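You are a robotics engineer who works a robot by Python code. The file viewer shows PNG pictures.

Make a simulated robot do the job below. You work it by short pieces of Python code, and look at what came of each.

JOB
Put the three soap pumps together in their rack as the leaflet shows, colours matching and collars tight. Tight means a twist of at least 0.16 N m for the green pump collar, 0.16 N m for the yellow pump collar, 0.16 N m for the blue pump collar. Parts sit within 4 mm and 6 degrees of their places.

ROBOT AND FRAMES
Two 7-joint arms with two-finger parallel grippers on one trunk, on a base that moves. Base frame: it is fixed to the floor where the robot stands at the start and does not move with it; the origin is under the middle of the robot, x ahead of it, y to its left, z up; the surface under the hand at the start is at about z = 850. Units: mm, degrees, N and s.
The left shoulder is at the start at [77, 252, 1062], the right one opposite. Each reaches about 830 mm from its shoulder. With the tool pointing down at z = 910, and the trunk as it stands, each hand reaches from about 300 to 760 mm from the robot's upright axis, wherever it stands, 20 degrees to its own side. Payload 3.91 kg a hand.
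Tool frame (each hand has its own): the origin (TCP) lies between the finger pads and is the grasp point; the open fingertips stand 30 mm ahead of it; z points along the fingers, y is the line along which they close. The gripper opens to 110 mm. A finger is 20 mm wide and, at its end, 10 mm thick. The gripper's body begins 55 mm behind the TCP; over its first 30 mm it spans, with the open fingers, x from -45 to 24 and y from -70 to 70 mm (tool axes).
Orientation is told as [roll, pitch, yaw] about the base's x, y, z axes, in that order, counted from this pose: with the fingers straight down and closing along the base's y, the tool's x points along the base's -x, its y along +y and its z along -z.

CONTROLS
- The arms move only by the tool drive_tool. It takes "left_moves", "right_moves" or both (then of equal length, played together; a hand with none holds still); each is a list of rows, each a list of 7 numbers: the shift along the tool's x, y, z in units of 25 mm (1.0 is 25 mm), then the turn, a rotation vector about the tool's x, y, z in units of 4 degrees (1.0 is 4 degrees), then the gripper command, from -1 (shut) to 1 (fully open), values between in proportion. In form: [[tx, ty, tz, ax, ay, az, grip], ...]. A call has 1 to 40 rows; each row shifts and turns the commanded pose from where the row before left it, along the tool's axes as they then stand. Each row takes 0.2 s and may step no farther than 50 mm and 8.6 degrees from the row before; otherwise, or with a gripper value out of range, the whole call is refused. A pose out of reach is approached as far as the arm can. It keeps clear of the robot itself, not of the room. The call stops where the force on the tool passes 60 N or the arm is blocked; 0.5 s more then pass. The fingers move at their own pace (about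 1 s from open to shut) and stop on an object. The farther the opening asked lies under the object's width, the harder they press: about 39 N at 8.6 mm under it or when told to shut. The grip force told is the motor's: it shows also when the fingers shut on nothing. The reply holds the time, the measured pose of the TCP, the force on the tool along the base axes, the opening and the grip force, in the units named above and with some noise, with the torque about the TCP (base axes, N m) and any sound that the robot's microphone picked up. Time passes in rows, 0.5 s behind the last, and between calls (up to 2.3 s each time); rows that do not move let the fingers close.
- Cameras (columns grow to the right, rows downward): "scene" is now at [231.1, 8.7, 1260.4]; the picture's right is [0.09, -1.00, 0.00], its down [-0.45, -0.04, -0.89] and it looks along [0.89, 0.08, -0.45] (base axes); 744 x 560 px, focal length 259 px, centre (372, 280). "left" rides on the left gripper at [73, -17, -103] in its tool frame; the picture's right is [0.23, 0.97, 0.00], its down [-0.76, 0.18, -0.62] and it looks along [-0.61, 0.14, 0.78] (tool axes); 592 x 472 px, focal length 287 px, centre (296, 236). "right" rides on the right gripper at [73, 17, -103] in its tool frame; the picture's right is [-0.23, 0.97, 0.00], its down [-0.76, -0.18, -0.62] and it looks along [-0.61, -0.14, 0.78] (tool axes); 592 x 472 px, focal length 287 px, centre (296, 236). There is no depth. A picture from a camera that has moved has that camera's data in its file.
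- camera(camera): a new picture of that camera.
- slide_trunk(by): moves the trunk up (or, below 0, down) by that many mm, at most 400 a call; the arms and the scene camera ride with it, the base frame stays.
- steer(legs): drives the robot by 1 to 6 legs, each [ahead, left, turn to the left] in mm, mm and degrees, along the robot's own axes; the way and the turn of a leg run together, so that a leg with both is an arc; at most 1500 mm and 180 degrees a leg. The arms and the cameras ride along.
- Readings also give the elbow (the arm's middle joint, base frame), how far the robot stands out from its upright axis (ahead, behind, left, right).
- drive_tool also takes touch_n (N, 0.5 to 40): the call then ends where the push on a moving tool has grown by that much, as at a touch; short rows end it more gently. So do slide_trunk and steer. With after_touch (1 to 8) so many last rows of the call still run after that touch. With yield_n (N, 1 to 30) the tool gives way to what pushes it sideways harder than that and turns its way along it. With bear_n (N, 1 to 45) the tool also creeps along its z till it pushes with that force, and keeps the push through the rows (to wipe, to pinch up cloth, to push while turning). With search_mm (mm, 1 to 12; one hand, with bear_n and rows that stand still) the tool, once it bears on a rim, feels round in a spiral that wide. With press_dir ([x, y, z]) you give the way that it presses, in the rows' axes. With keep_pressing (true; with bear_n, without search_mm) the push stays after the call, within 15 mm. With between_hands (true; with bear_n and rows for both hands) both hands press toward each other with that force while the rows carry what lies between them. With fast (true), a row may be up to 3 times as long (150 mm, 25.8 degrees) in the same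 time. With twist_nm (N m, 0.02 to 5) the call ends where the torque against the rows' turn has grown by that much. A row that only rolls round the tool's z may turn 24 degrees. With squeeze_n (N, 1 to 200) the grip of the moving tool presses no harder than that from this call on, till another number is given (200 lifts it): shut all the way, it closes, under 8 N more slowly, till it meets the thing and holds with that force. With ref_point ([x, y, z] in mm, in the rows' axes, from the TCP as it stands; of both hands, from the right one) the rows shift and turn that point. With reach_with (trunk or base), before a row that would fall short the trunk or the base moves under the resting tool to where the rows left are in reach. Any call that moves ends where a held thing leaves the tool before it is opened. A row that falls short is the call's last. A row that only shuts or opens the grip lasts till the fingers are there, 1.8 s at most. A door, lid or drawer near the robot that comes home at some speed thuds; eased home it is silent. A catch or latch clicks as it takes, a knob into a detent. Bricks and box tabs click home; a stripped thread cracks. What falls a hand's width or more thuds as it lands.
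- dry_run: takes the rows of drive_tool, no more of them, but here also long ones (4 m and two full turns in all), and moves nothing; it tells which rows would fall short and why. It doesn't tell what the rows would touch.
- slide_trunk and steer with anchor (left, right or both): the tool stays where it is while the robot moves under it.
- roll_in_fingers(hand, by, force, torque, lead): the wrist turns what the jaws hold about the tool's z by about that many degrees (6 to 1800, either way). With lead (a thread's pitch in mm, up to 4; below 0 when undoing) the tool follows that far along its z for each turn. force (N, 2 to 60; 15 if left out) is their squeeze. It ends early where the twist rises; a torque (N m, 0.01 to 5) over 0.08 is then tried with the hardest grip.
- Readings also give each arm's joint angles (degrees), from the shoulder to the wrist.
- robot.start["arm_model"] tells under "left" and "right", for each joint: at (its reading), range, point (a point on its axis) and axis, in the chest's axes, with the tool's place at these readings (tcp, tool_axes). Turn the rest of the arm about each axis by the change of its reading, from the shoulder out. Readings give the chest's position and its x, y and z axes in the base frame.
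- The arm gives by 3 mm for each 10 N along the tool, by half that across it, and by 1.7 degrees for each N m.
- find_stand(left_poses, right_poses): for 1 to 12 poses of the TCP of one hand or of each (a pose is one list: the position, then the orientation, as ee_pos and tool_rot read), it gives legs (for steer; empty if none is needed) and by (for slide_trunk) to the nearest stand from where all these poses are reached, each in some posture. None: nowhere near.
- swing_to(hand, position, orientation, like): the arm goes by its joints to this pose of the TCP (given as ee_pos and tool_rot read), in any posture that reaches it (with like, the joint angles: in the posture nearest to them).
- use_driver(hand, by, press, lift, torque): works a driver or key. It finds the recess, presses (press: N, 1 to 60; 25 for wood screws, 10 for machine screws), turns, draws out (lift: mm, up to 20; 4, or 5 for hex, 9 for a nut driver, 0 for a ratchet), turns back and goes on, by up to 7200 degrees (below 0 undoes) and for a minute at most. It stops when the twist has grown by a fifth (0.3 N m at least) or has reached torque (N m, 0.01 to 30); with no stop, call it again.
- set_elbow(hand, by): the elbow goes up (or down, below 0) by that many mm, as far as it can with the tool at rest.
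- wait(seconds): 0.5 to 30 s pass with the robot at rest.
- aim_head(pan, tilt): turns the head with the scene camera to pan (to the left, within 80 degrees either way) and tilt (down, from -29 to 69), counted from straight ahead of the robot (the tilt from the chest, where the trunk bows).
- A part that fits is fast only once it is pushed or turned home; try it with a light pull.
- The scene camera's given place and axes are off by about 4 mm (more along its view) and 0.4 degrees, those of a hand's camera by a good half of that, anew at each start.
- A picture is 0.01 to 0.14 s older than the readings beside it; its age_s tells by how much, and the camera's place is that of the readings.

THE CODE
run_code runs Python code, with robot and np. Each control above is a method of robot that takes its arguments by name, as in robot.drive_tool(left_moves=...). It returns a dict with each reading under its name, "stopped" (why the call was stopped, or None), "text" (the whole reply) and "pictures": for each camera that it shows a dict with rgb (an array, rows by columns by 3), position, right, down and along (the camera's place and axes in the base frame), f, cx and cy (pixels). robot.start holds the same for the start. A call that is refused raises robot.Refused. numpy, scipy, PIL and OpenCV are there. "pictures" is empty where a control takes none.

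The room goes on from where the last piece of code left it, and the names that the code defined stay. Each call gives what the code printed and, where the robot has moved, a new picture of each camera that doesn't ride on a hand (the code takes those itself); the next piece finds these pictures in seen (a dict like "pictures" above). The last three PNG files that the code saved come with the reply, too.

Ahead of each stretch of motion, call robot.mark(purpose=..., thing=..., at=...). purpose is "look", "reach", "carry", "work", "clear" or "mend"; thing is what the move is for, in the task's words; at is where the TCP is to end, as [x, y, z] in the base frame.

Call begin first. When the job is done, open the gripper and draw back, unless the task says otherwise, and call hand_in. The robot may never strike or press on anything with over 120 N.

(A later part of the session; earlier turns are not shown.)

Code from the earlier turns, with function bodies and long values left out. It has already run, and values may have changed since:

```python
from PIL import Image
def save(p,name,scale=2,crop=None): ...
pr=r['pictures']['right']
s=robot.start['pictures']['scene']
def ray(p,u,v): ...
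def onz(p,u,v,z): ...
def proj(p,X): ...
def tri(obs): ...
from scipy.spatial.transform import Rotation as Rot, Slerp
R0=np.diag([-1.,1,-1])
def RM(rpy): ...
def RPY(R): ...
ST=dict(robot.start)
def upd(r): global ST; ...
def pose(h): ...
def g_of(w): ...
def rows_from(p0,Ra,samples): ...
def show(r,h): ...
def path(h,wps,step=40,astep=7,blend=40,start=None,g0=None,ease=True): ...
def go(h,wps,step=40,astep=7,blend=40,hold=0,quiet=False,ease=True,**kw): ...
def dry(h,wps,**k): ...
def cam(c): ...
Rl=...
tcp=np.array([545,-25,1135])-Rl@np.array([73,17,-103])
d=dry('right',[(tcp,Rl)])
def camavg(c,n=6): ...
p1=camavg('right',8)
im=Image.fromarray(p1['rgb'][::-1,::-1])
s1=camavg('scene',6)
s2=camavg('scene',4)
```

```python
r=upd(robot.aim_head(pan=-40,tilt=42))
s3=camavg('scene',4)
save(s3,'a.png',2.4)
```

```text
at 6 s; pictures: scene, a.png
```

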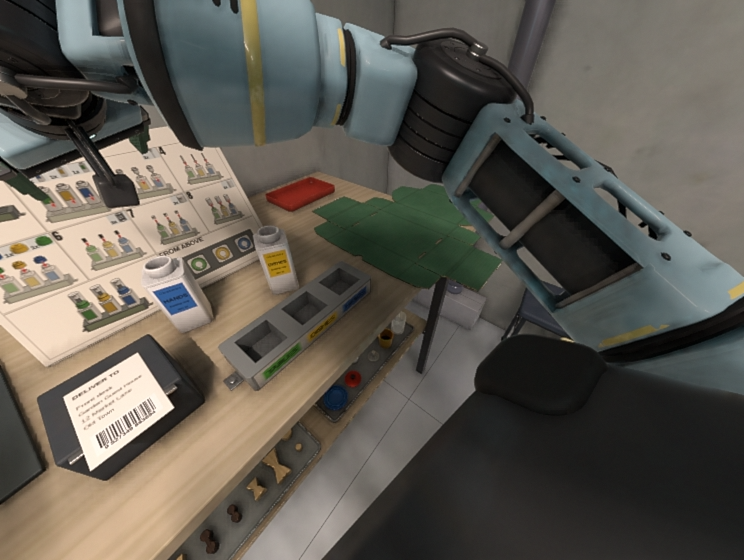

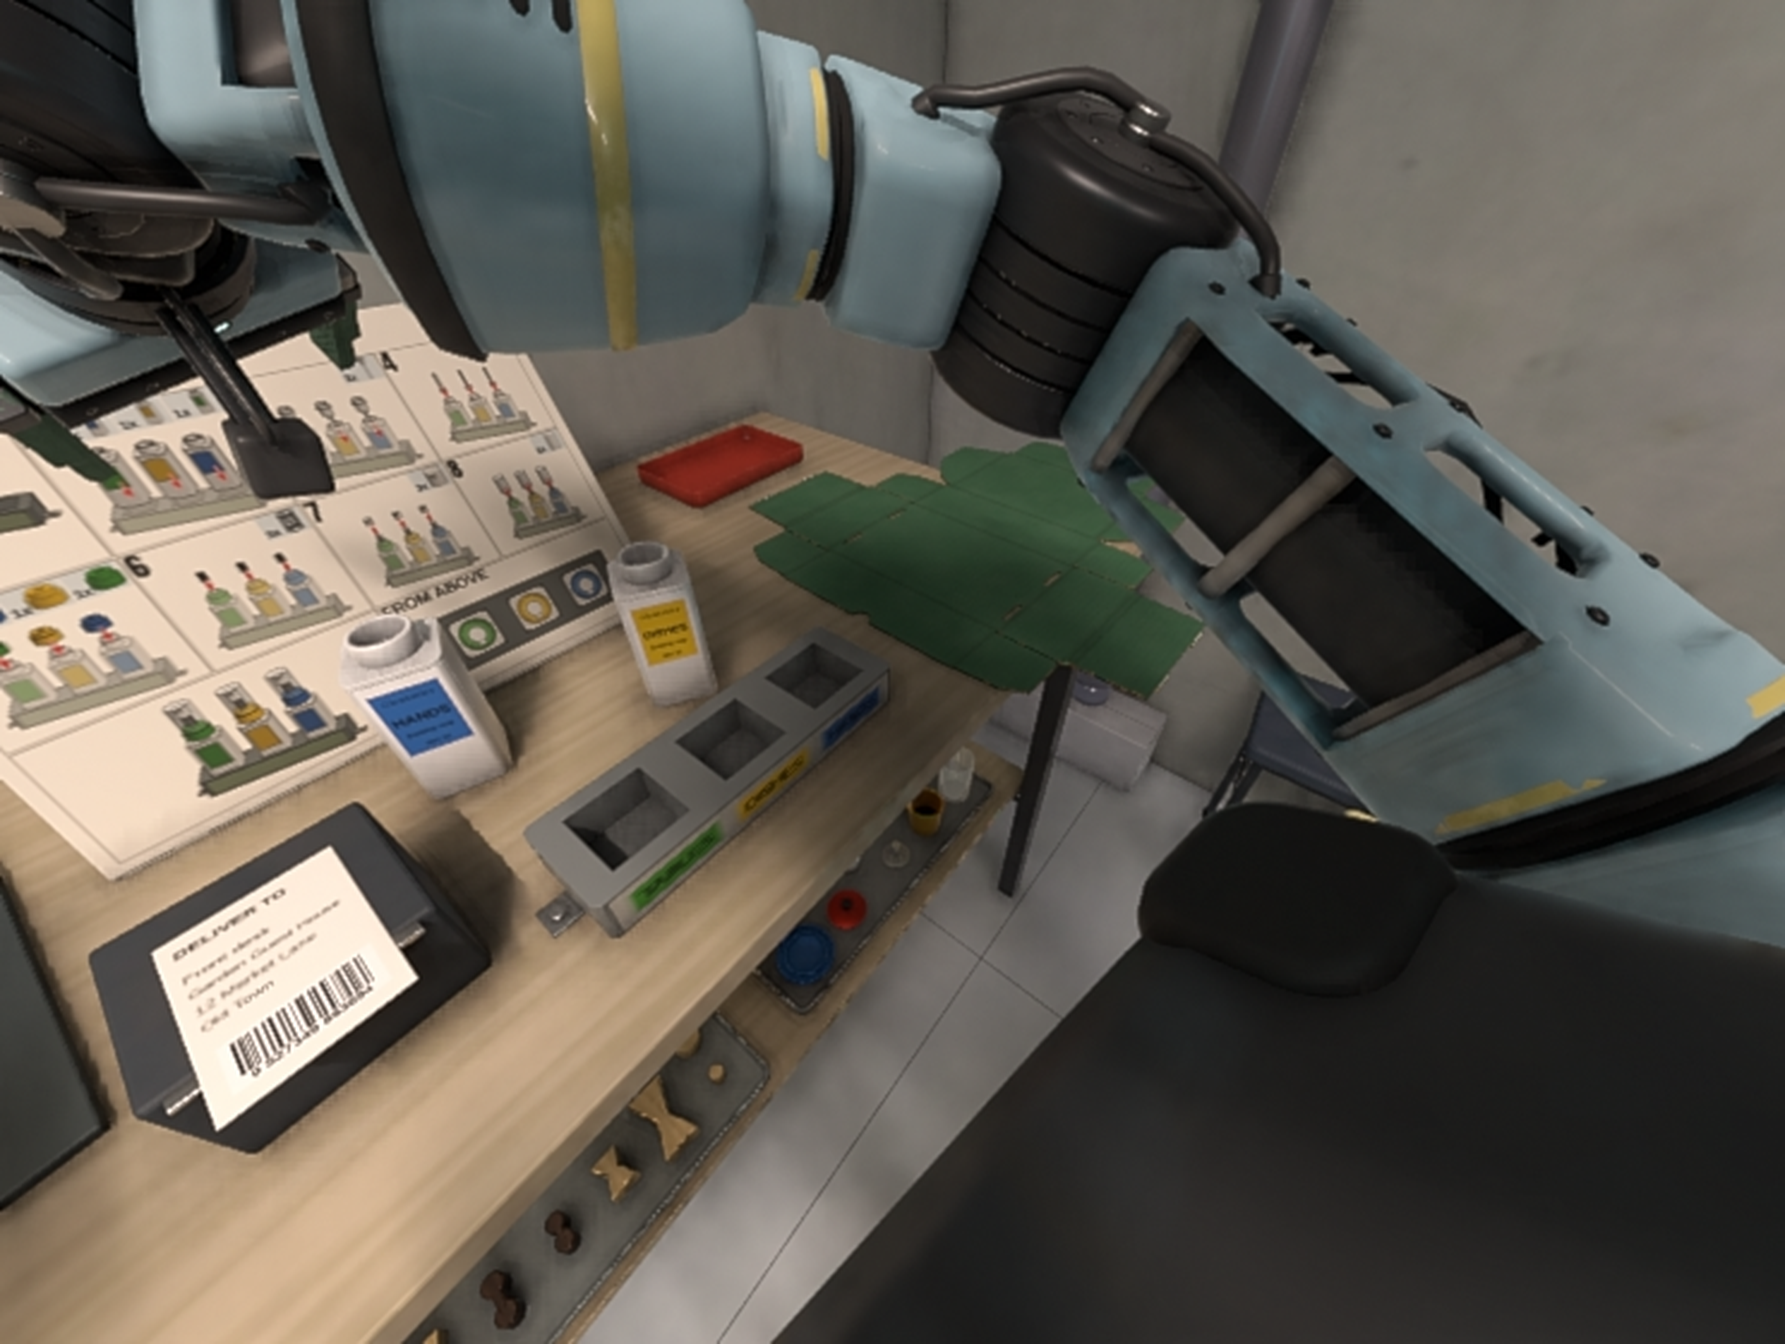

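```python
r=upd(robot.aim_head(pan=79,tilt=20))
s4=camavg('scene',4)
save(s4,'a.png',2.4)
save(s3,'b.png',8,(120,230,240,350))
```

```text
at 8 s; pictures: scene, a.png, b.png
```

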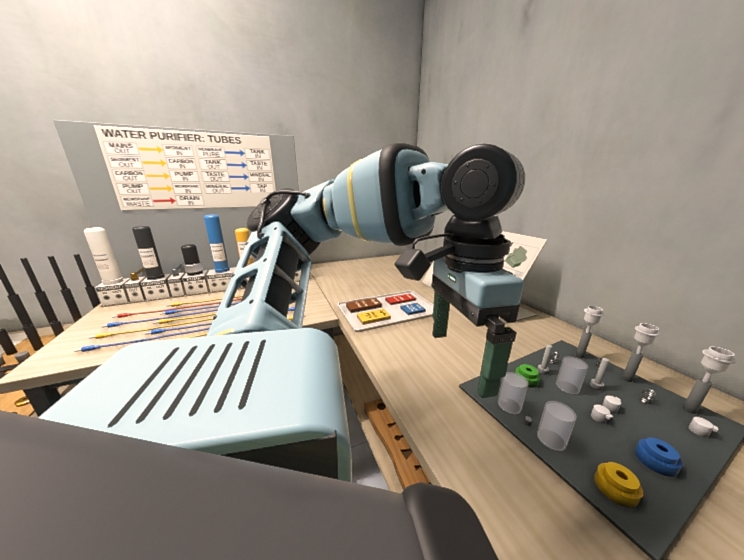

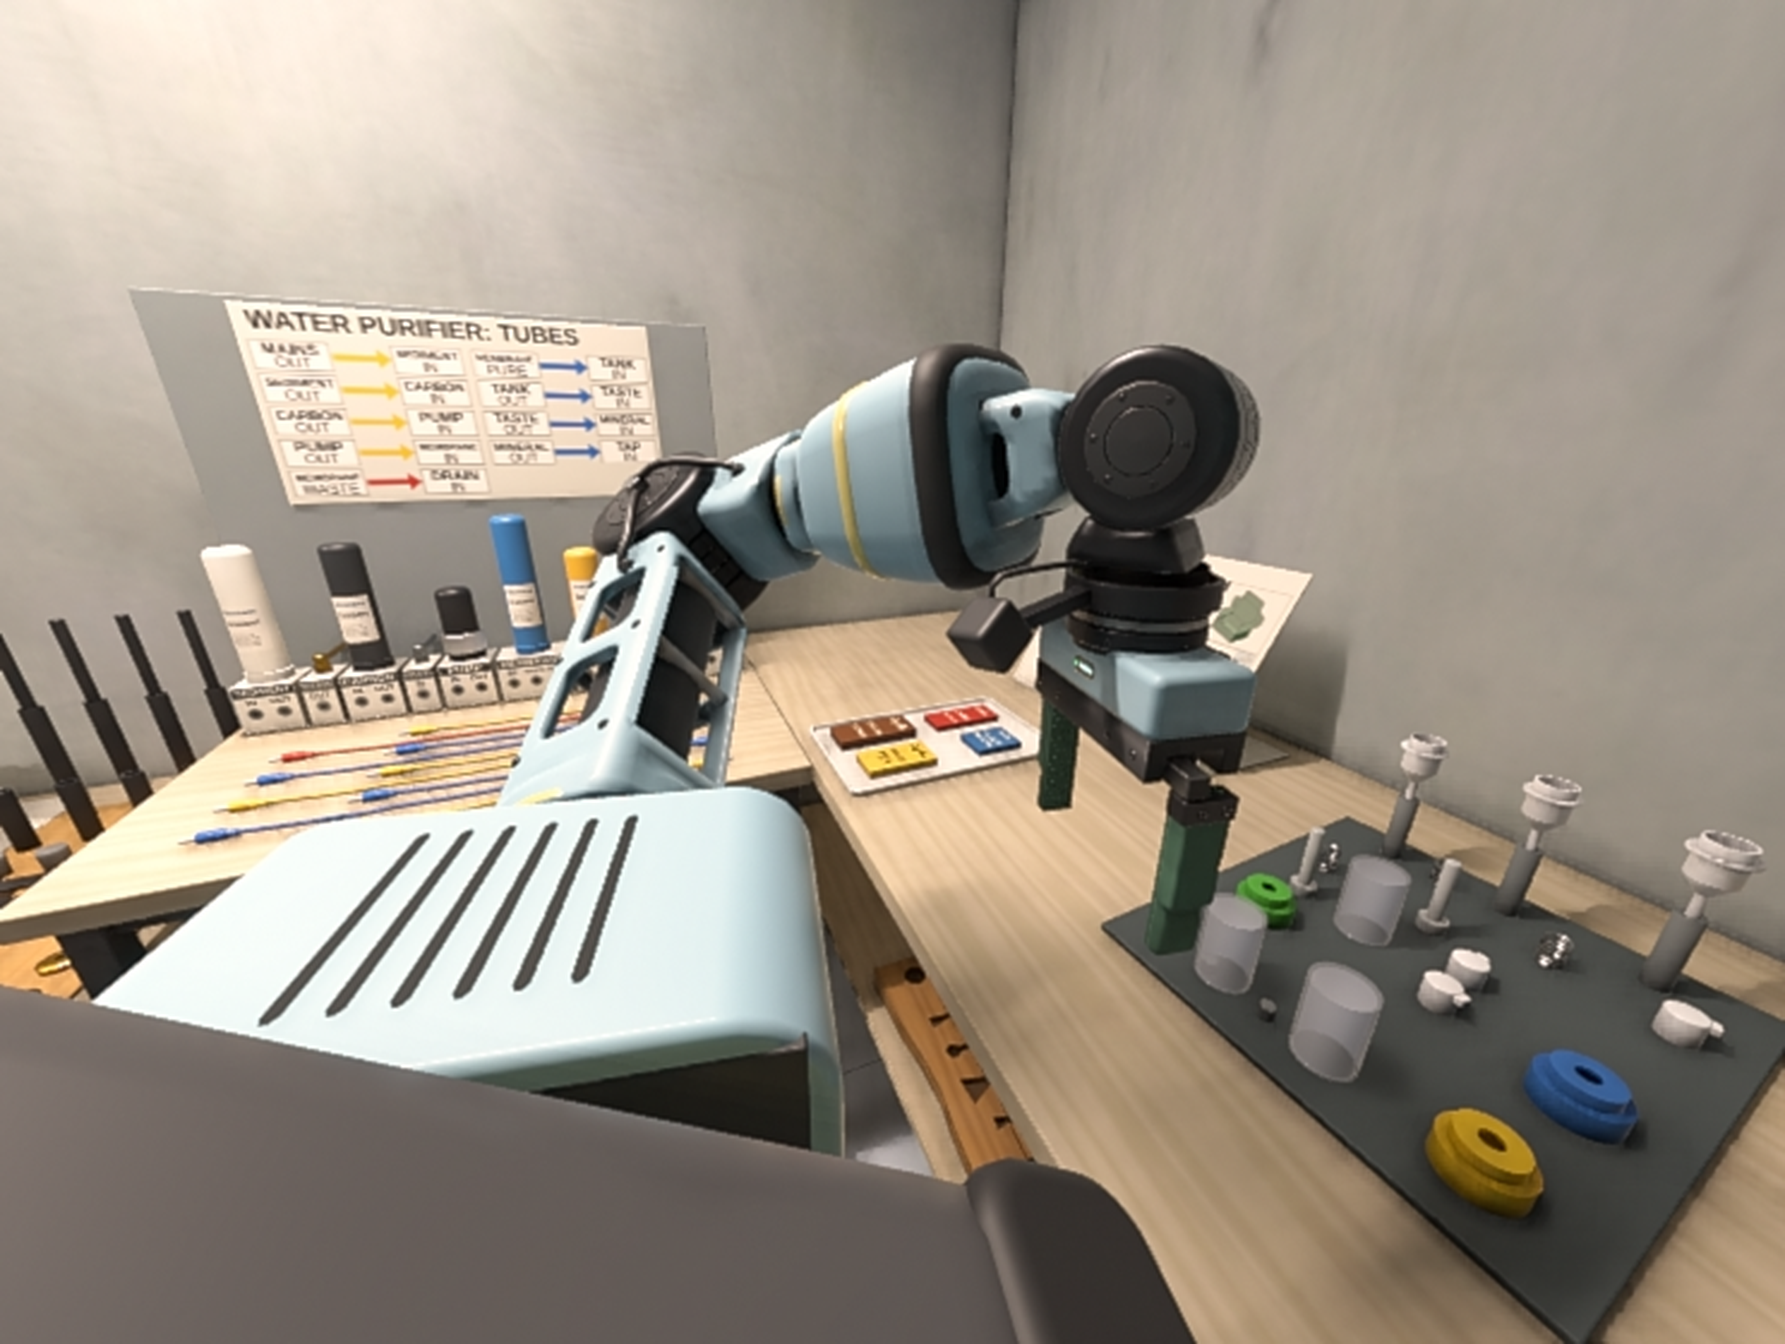

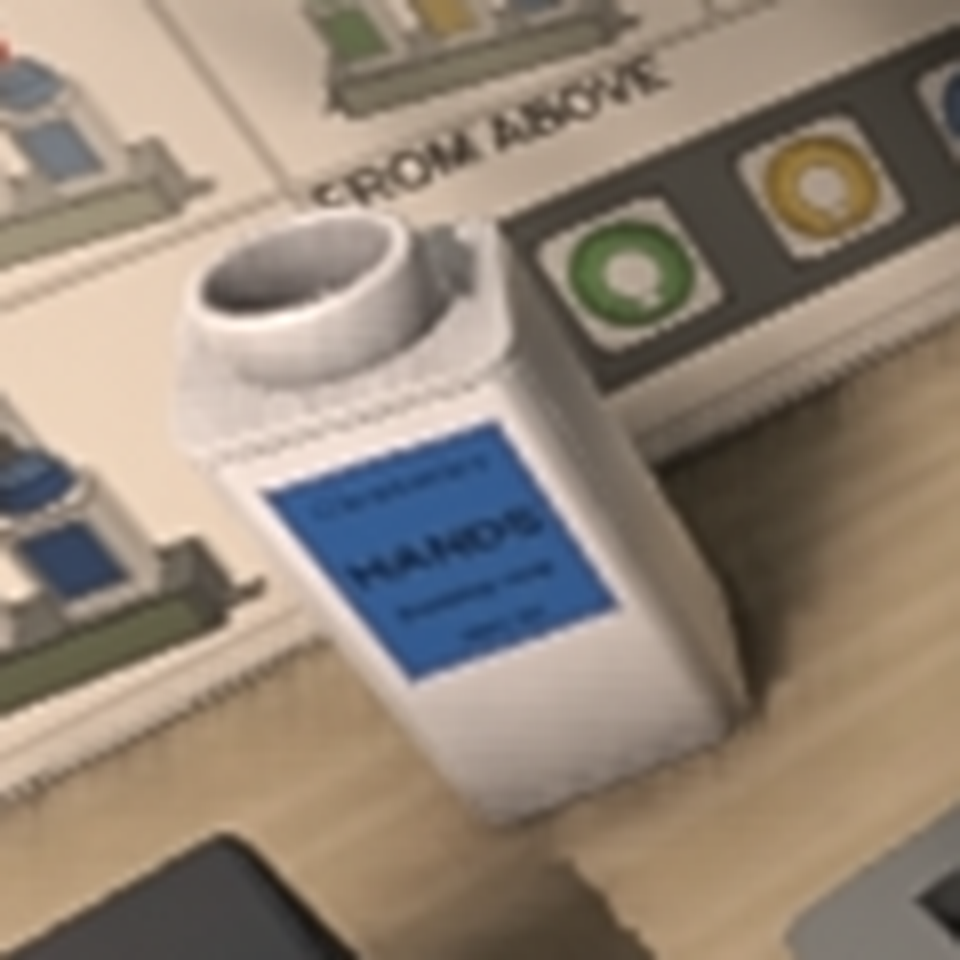

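```python
save(s4,'b.png',5,(0,200,340,440))
r=upd(robot.aim_head(pan=-79,tilt=12))
s5=camavg('scene',4)
save(s5,'a.png',2)
for n,(u,v) in dict(back1=(200,287),back2=(520,274),giftR=(100,335)).items(): print(n,onz(s,u,v,850))
```

```text
back1 [941.74 657.56 850.  ]
back2 [1150.4  -457.68  850.  ]
giftR [679.99 731.37 850.  ]
at 11 s; pictures: scene, b.png, a.png
```

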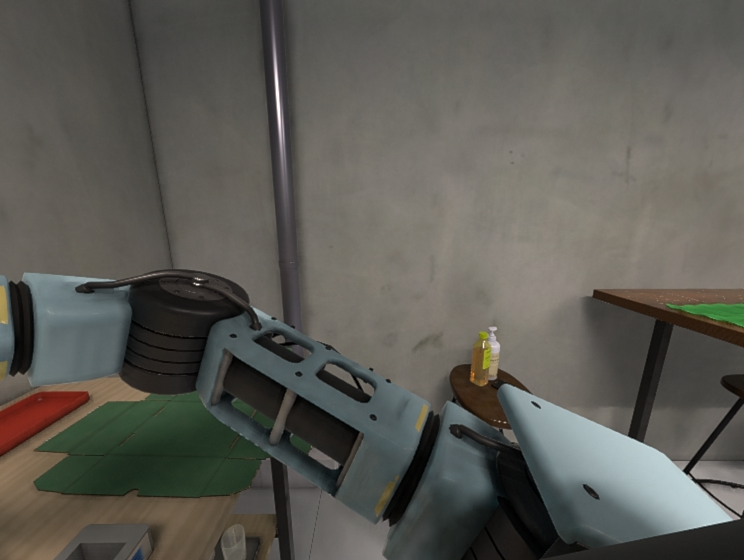

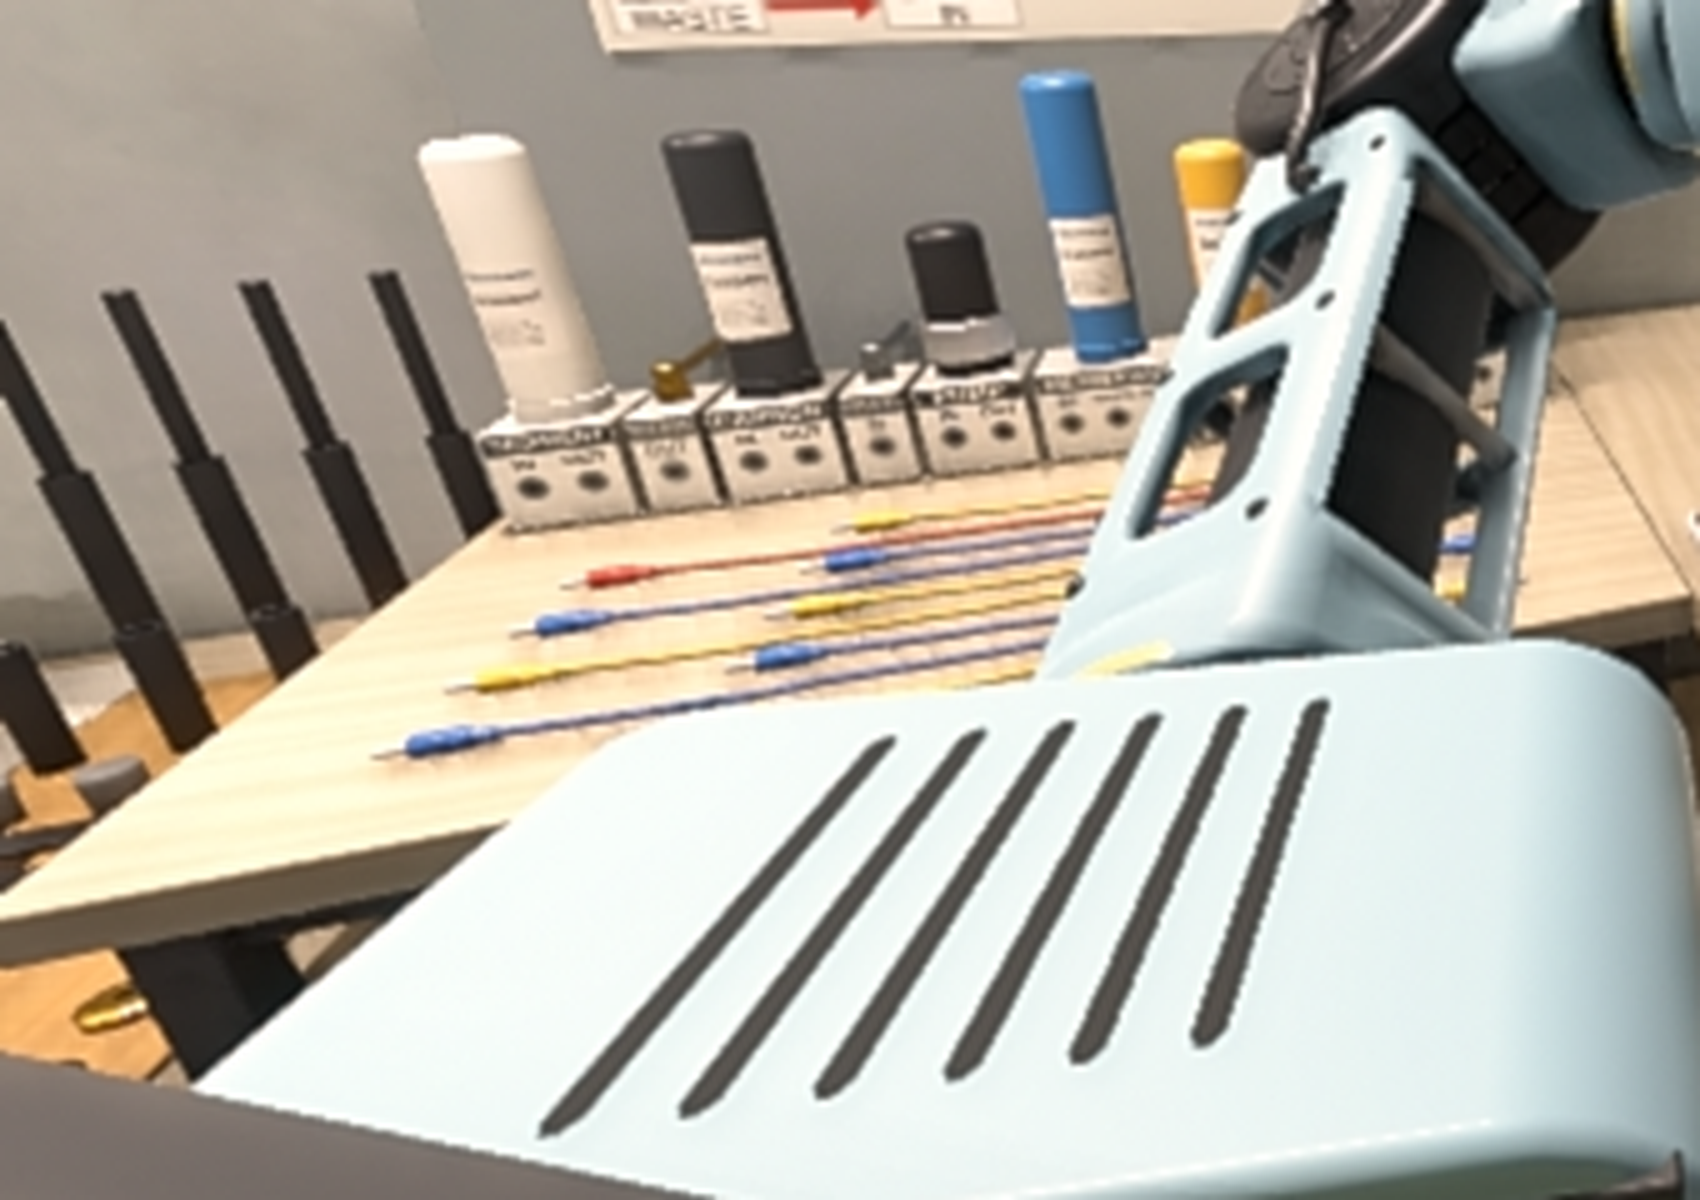

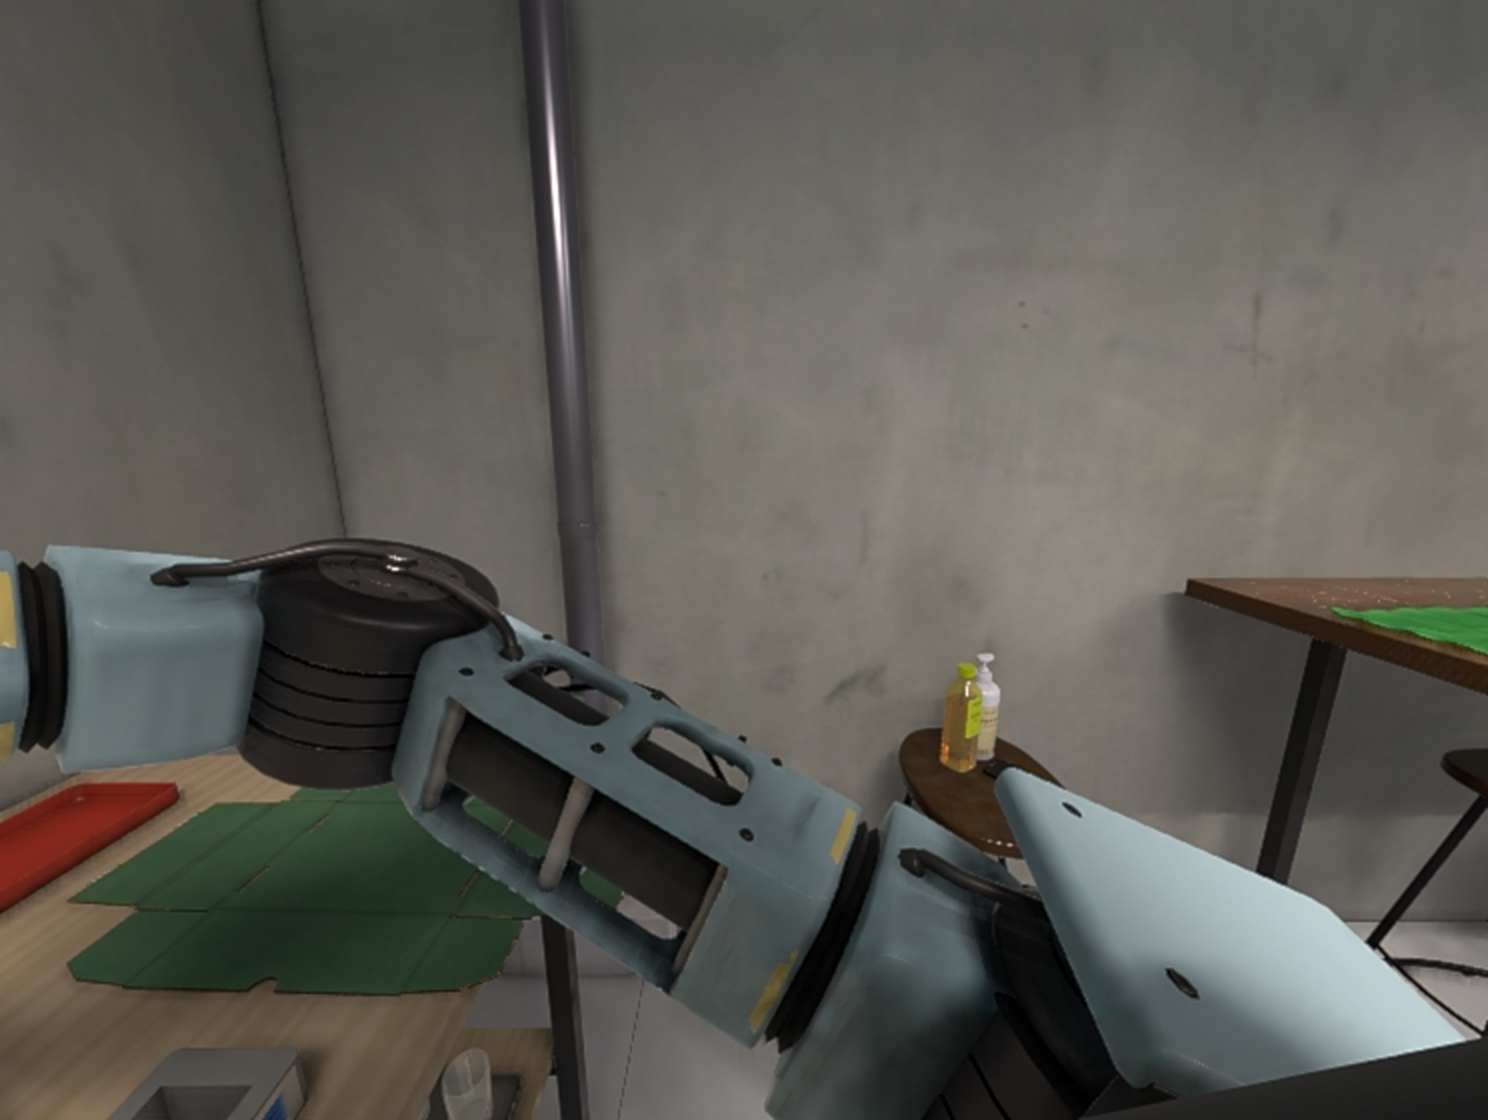

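```python
r=upd(robot.aim_head(pan=0,tilt=36))
s6=camavg('scene',8)
def grid(p,name,crop,scale,marks=None,stepg=10,flip=False):
    from PIL import ImageDraw
    x0,y0,x1,y1=[int(c) for c in crop]
    im=Image.fromarray(p['rgb']).crop((x0,y0,x1,y1)).resize(((x1-x0)*scale,(y1-y0)*scale),Image.BICUBIC)
    d=ImageDraw.Draw(im)
    for u in range((x0//stepg+1)*stepg,x1,stepg):
        d.line([((u-x0)*scale,0),((u-x0)*scale,8)],fill=(255,0,0)); d.text(((u-x0)*scale+2,8),str(u),fill=(255,0,0))
    for v in range((y0//stepg+1)*stepg,y1,stepg):
        d.line([(0,(v-y0)*scale),(8,(v-y0)*scale)],fill=(255,0,0)); d.text((10,(v-y0)*scale-5),str(v),fill=(255,0,0))
    if marks is not None:
        for m in marks:
            m=np.atleast_2d(m)
            for u,v in m:
                X,Y=(u-x0)*scale,(v-y0)*scale
                d.ellipse([X-1.2,Y-1.2,X+1.2,Y+1.2],fill=(255,0,0))
    im.save(name)
grid(s6,'a.png',(370,330,590,430),8)
grid(s6,'b.png',(350,250,500,350),10)
grid(pr,'c.png',(150,130,350,260),8)
```

```text
at 13 s; pictures: scene, a.png, b.png, c.png
```

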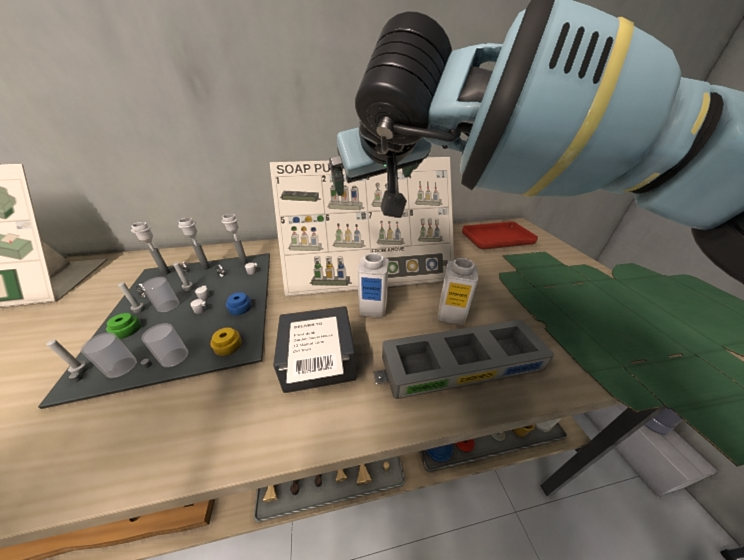

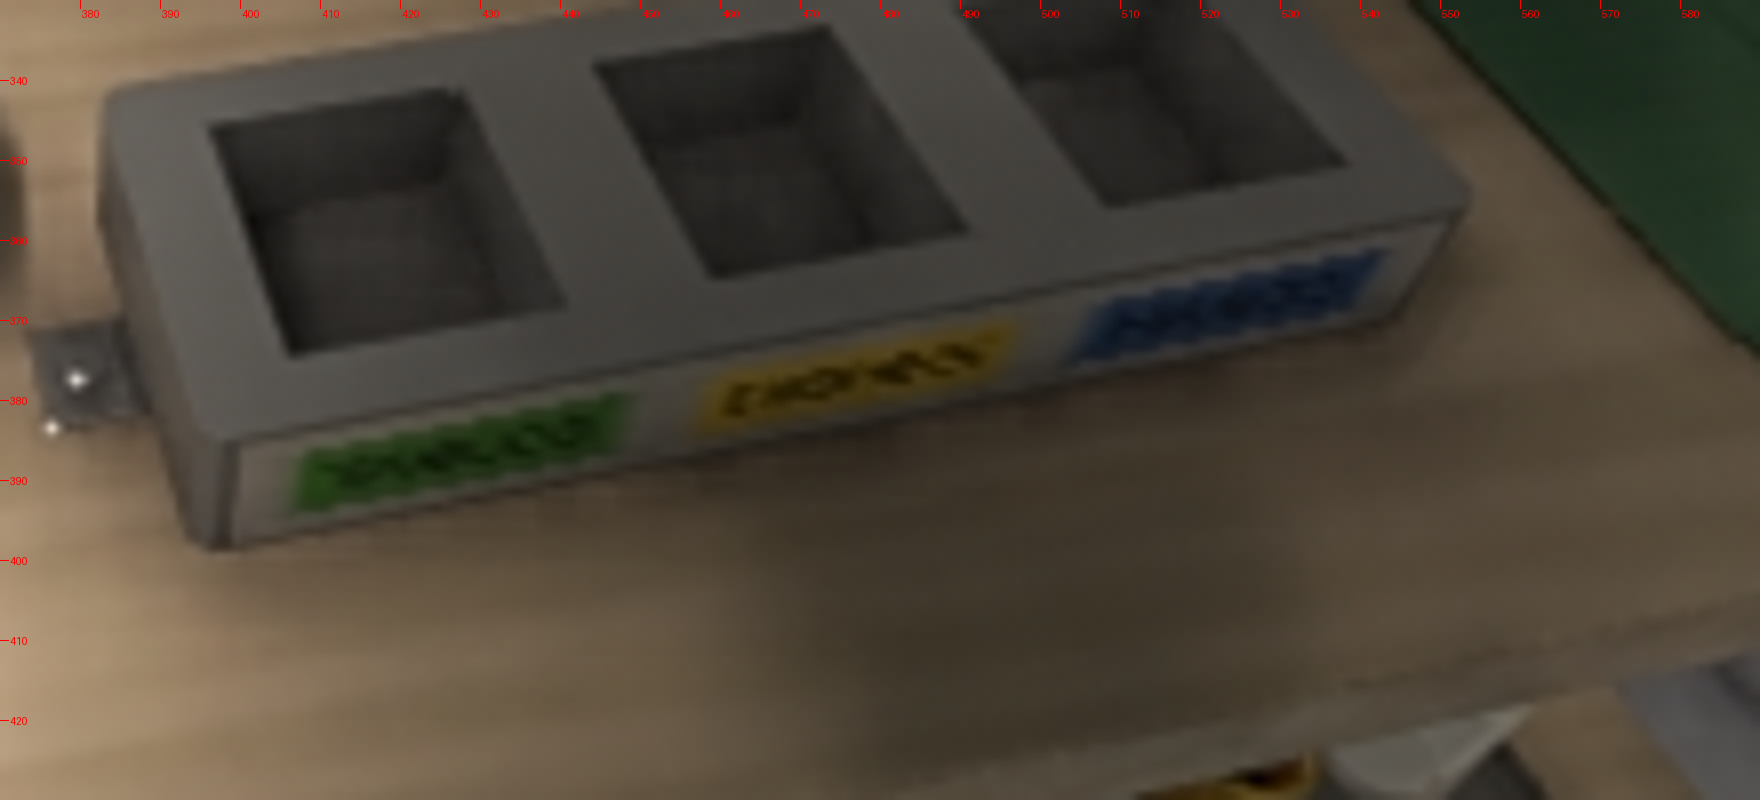

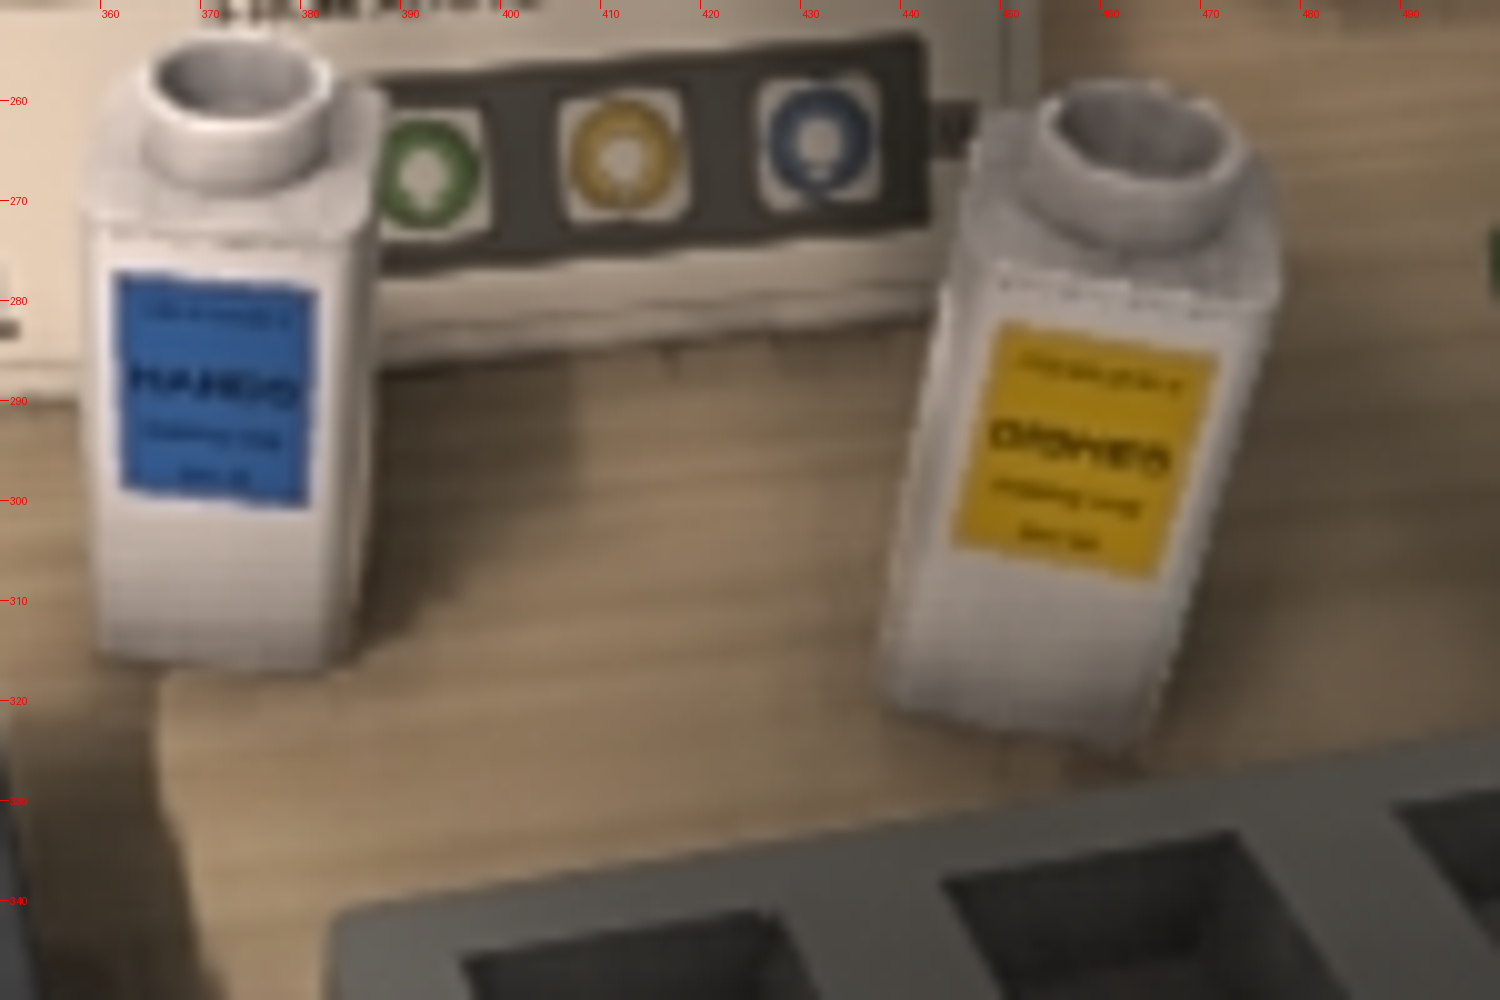

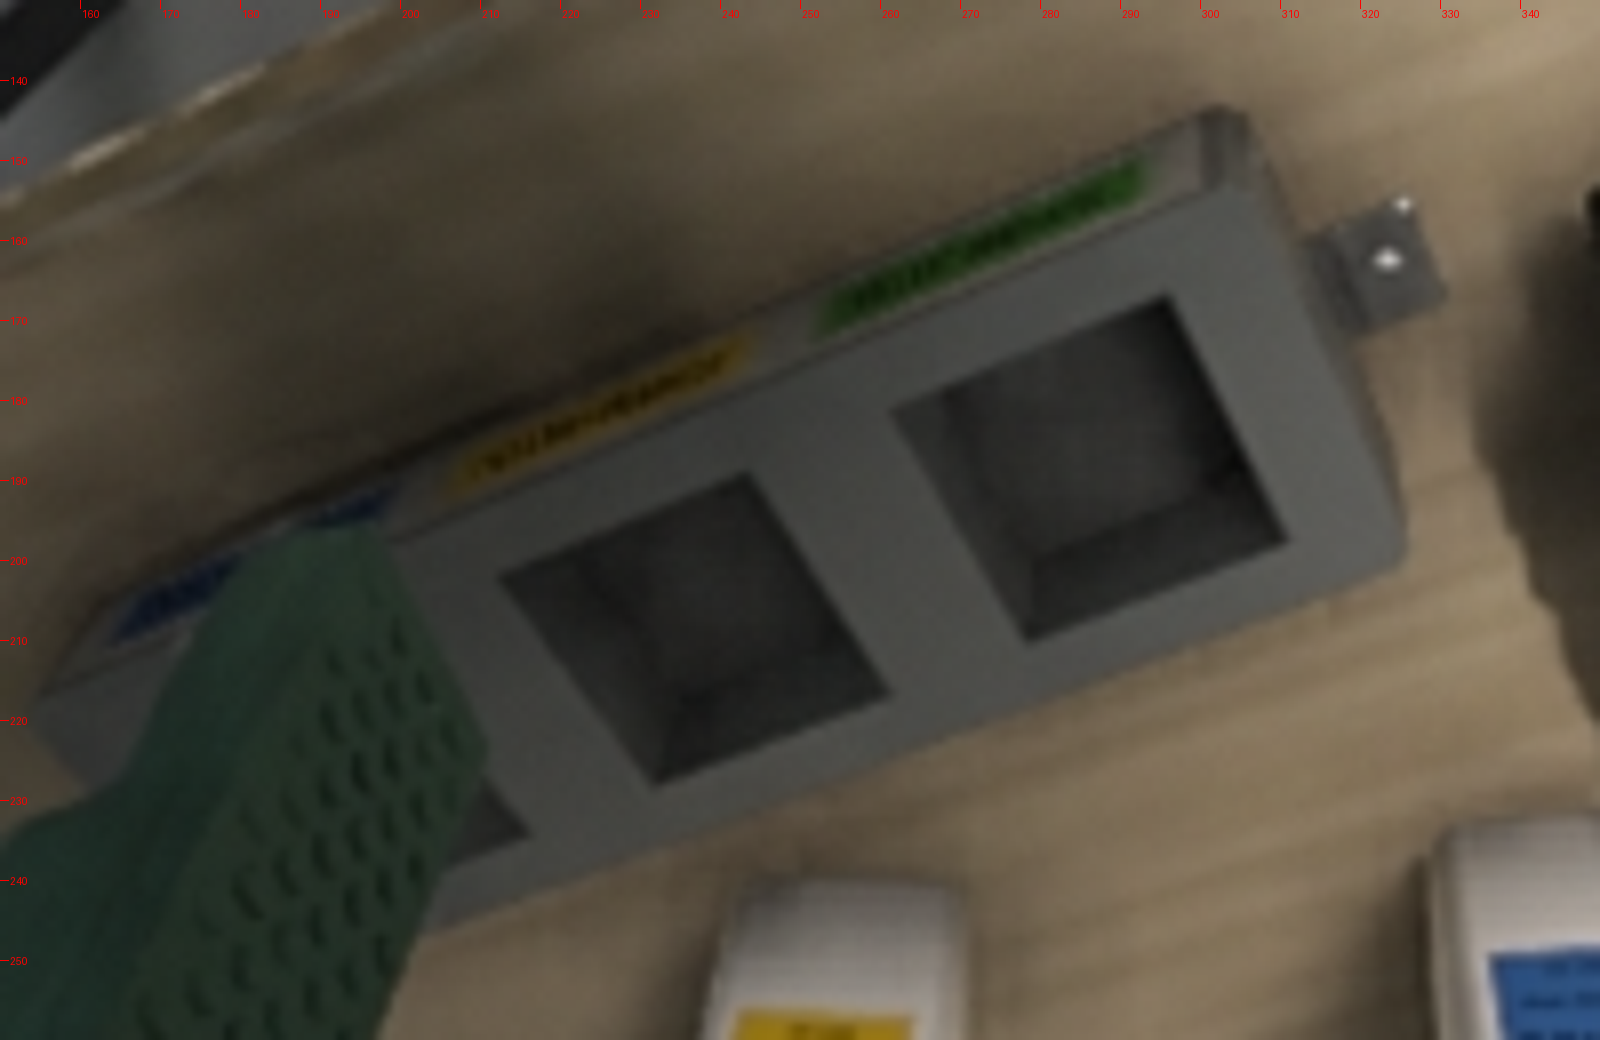

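```python
b=onz(s6,398.1,398.75,850);print('bottom',b)
for z in (875,880,885,890): print(z,onz(s6,398.8,385.25,z))
zt=884
G=[onz(s6,*c,zt) for c in [(396,345.75),(427.9,341),(441.25,368.1),(406.25,374.6)]]
Y=[onz(s6,*c,zt) for c in [(444.1,338.1),(473.75,333.1),(491.4,358.9),(459,365.1)]]
print(np.array(G),np.mean(G,0));print(np.array(Y),np.mean(Y,0))
G2=[onz(pr,150+u/8,130+v/8,zt) for u,v in [(1290,541),(1029,645),(888,411),(1168,293)]]
Y2=[onz(pr,150+u/8,130+v/8,zt) for u,v in [(893,694),(655,787),(497,577),(748,471)]]
print(np.array(G2),np.mean(G2,0));print(np.array(Y2),np.mean(Y2,0))
for n,(a,b_) in dict(blue=((360.3,316),(382.5,317.5)),yellow=((440,322),(463.5,325))).items():
    A=onz(s6,*a,850);B=onz(s6,*b_,850);print(n,A,B,np.degrees(np.arctan2(B[0]-A[0],A[1]-B[1])))
for z in (960,965,970,975,980): print(z,onz(s6,373.7,257.8,z),onz(s6,464,263.3,z))
grid(s2,'a.png',(285,190,475,360),9)
```

```text
bottom [449.98 -41.33 850.  ]
875 [457.87 -41.58 875.  ]
880 [454.75 -41.02 880.  ]
885 [451.64 -40.46 885.  ]
890 [448.52 -39.89 890.  ]
[[ 528.12  -41.96  884.  ]
 [ 538.9   -99.97  884.  ]
 [ 482.57 -111.74  884.  ]
 [ 470.63  -53.87  884.  ]] [505.06 -76.89 884.  ]
[[ 545.69 -130.55  884.  ]
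 [ 557.77 -188.19  884.  ]
 [ 500.46 -199.5   884.  ]
 [ 488.27 -141.99  884.  ]] [ 523.05 -165.06  884.  ]
[[ 526.83  -41.16  884.  ]
 [ 538.94  -97.73  884.  ]
 [ 481.74 -109.88  884.  ]
 [ 470.3   -52.8   884.  ]] [504.45 -75.39 884.  ]
[[ 544.33 -128.36  884.  ]
 [ 556.02 -185.12  884.  ]
 [ 499.42 -196.89  884.  ]
 [ 487.98 -140.05  884.  ]] [ 521.94 -162.6   884.  ]
blue [638.3   25.88 850.  ] [633.68 -22.41 850.  ] -5.462586417692102
yellow [ 620.18 -144.16  850.  ] [ 611.44 -191.6   850.  ] -10.429168027652134
960 [700.91  -3.22 960.  ] [ 679.13 -189.13  960.  ]
965 [692.6   -3.17 965.  ] [ 671.2  -185.81  965.  ]
970 [684.29  -3.11 970.  ] [ 663.27 -182.48  970.  ]
975 [675.98  -3.05 975.  ] [ 655.34 -179.16  975.  ]
980 [667.67  -2.99 980.  ] [ 647.41 -175.84  980.  ]
at 13 s; pictures: a.png
```

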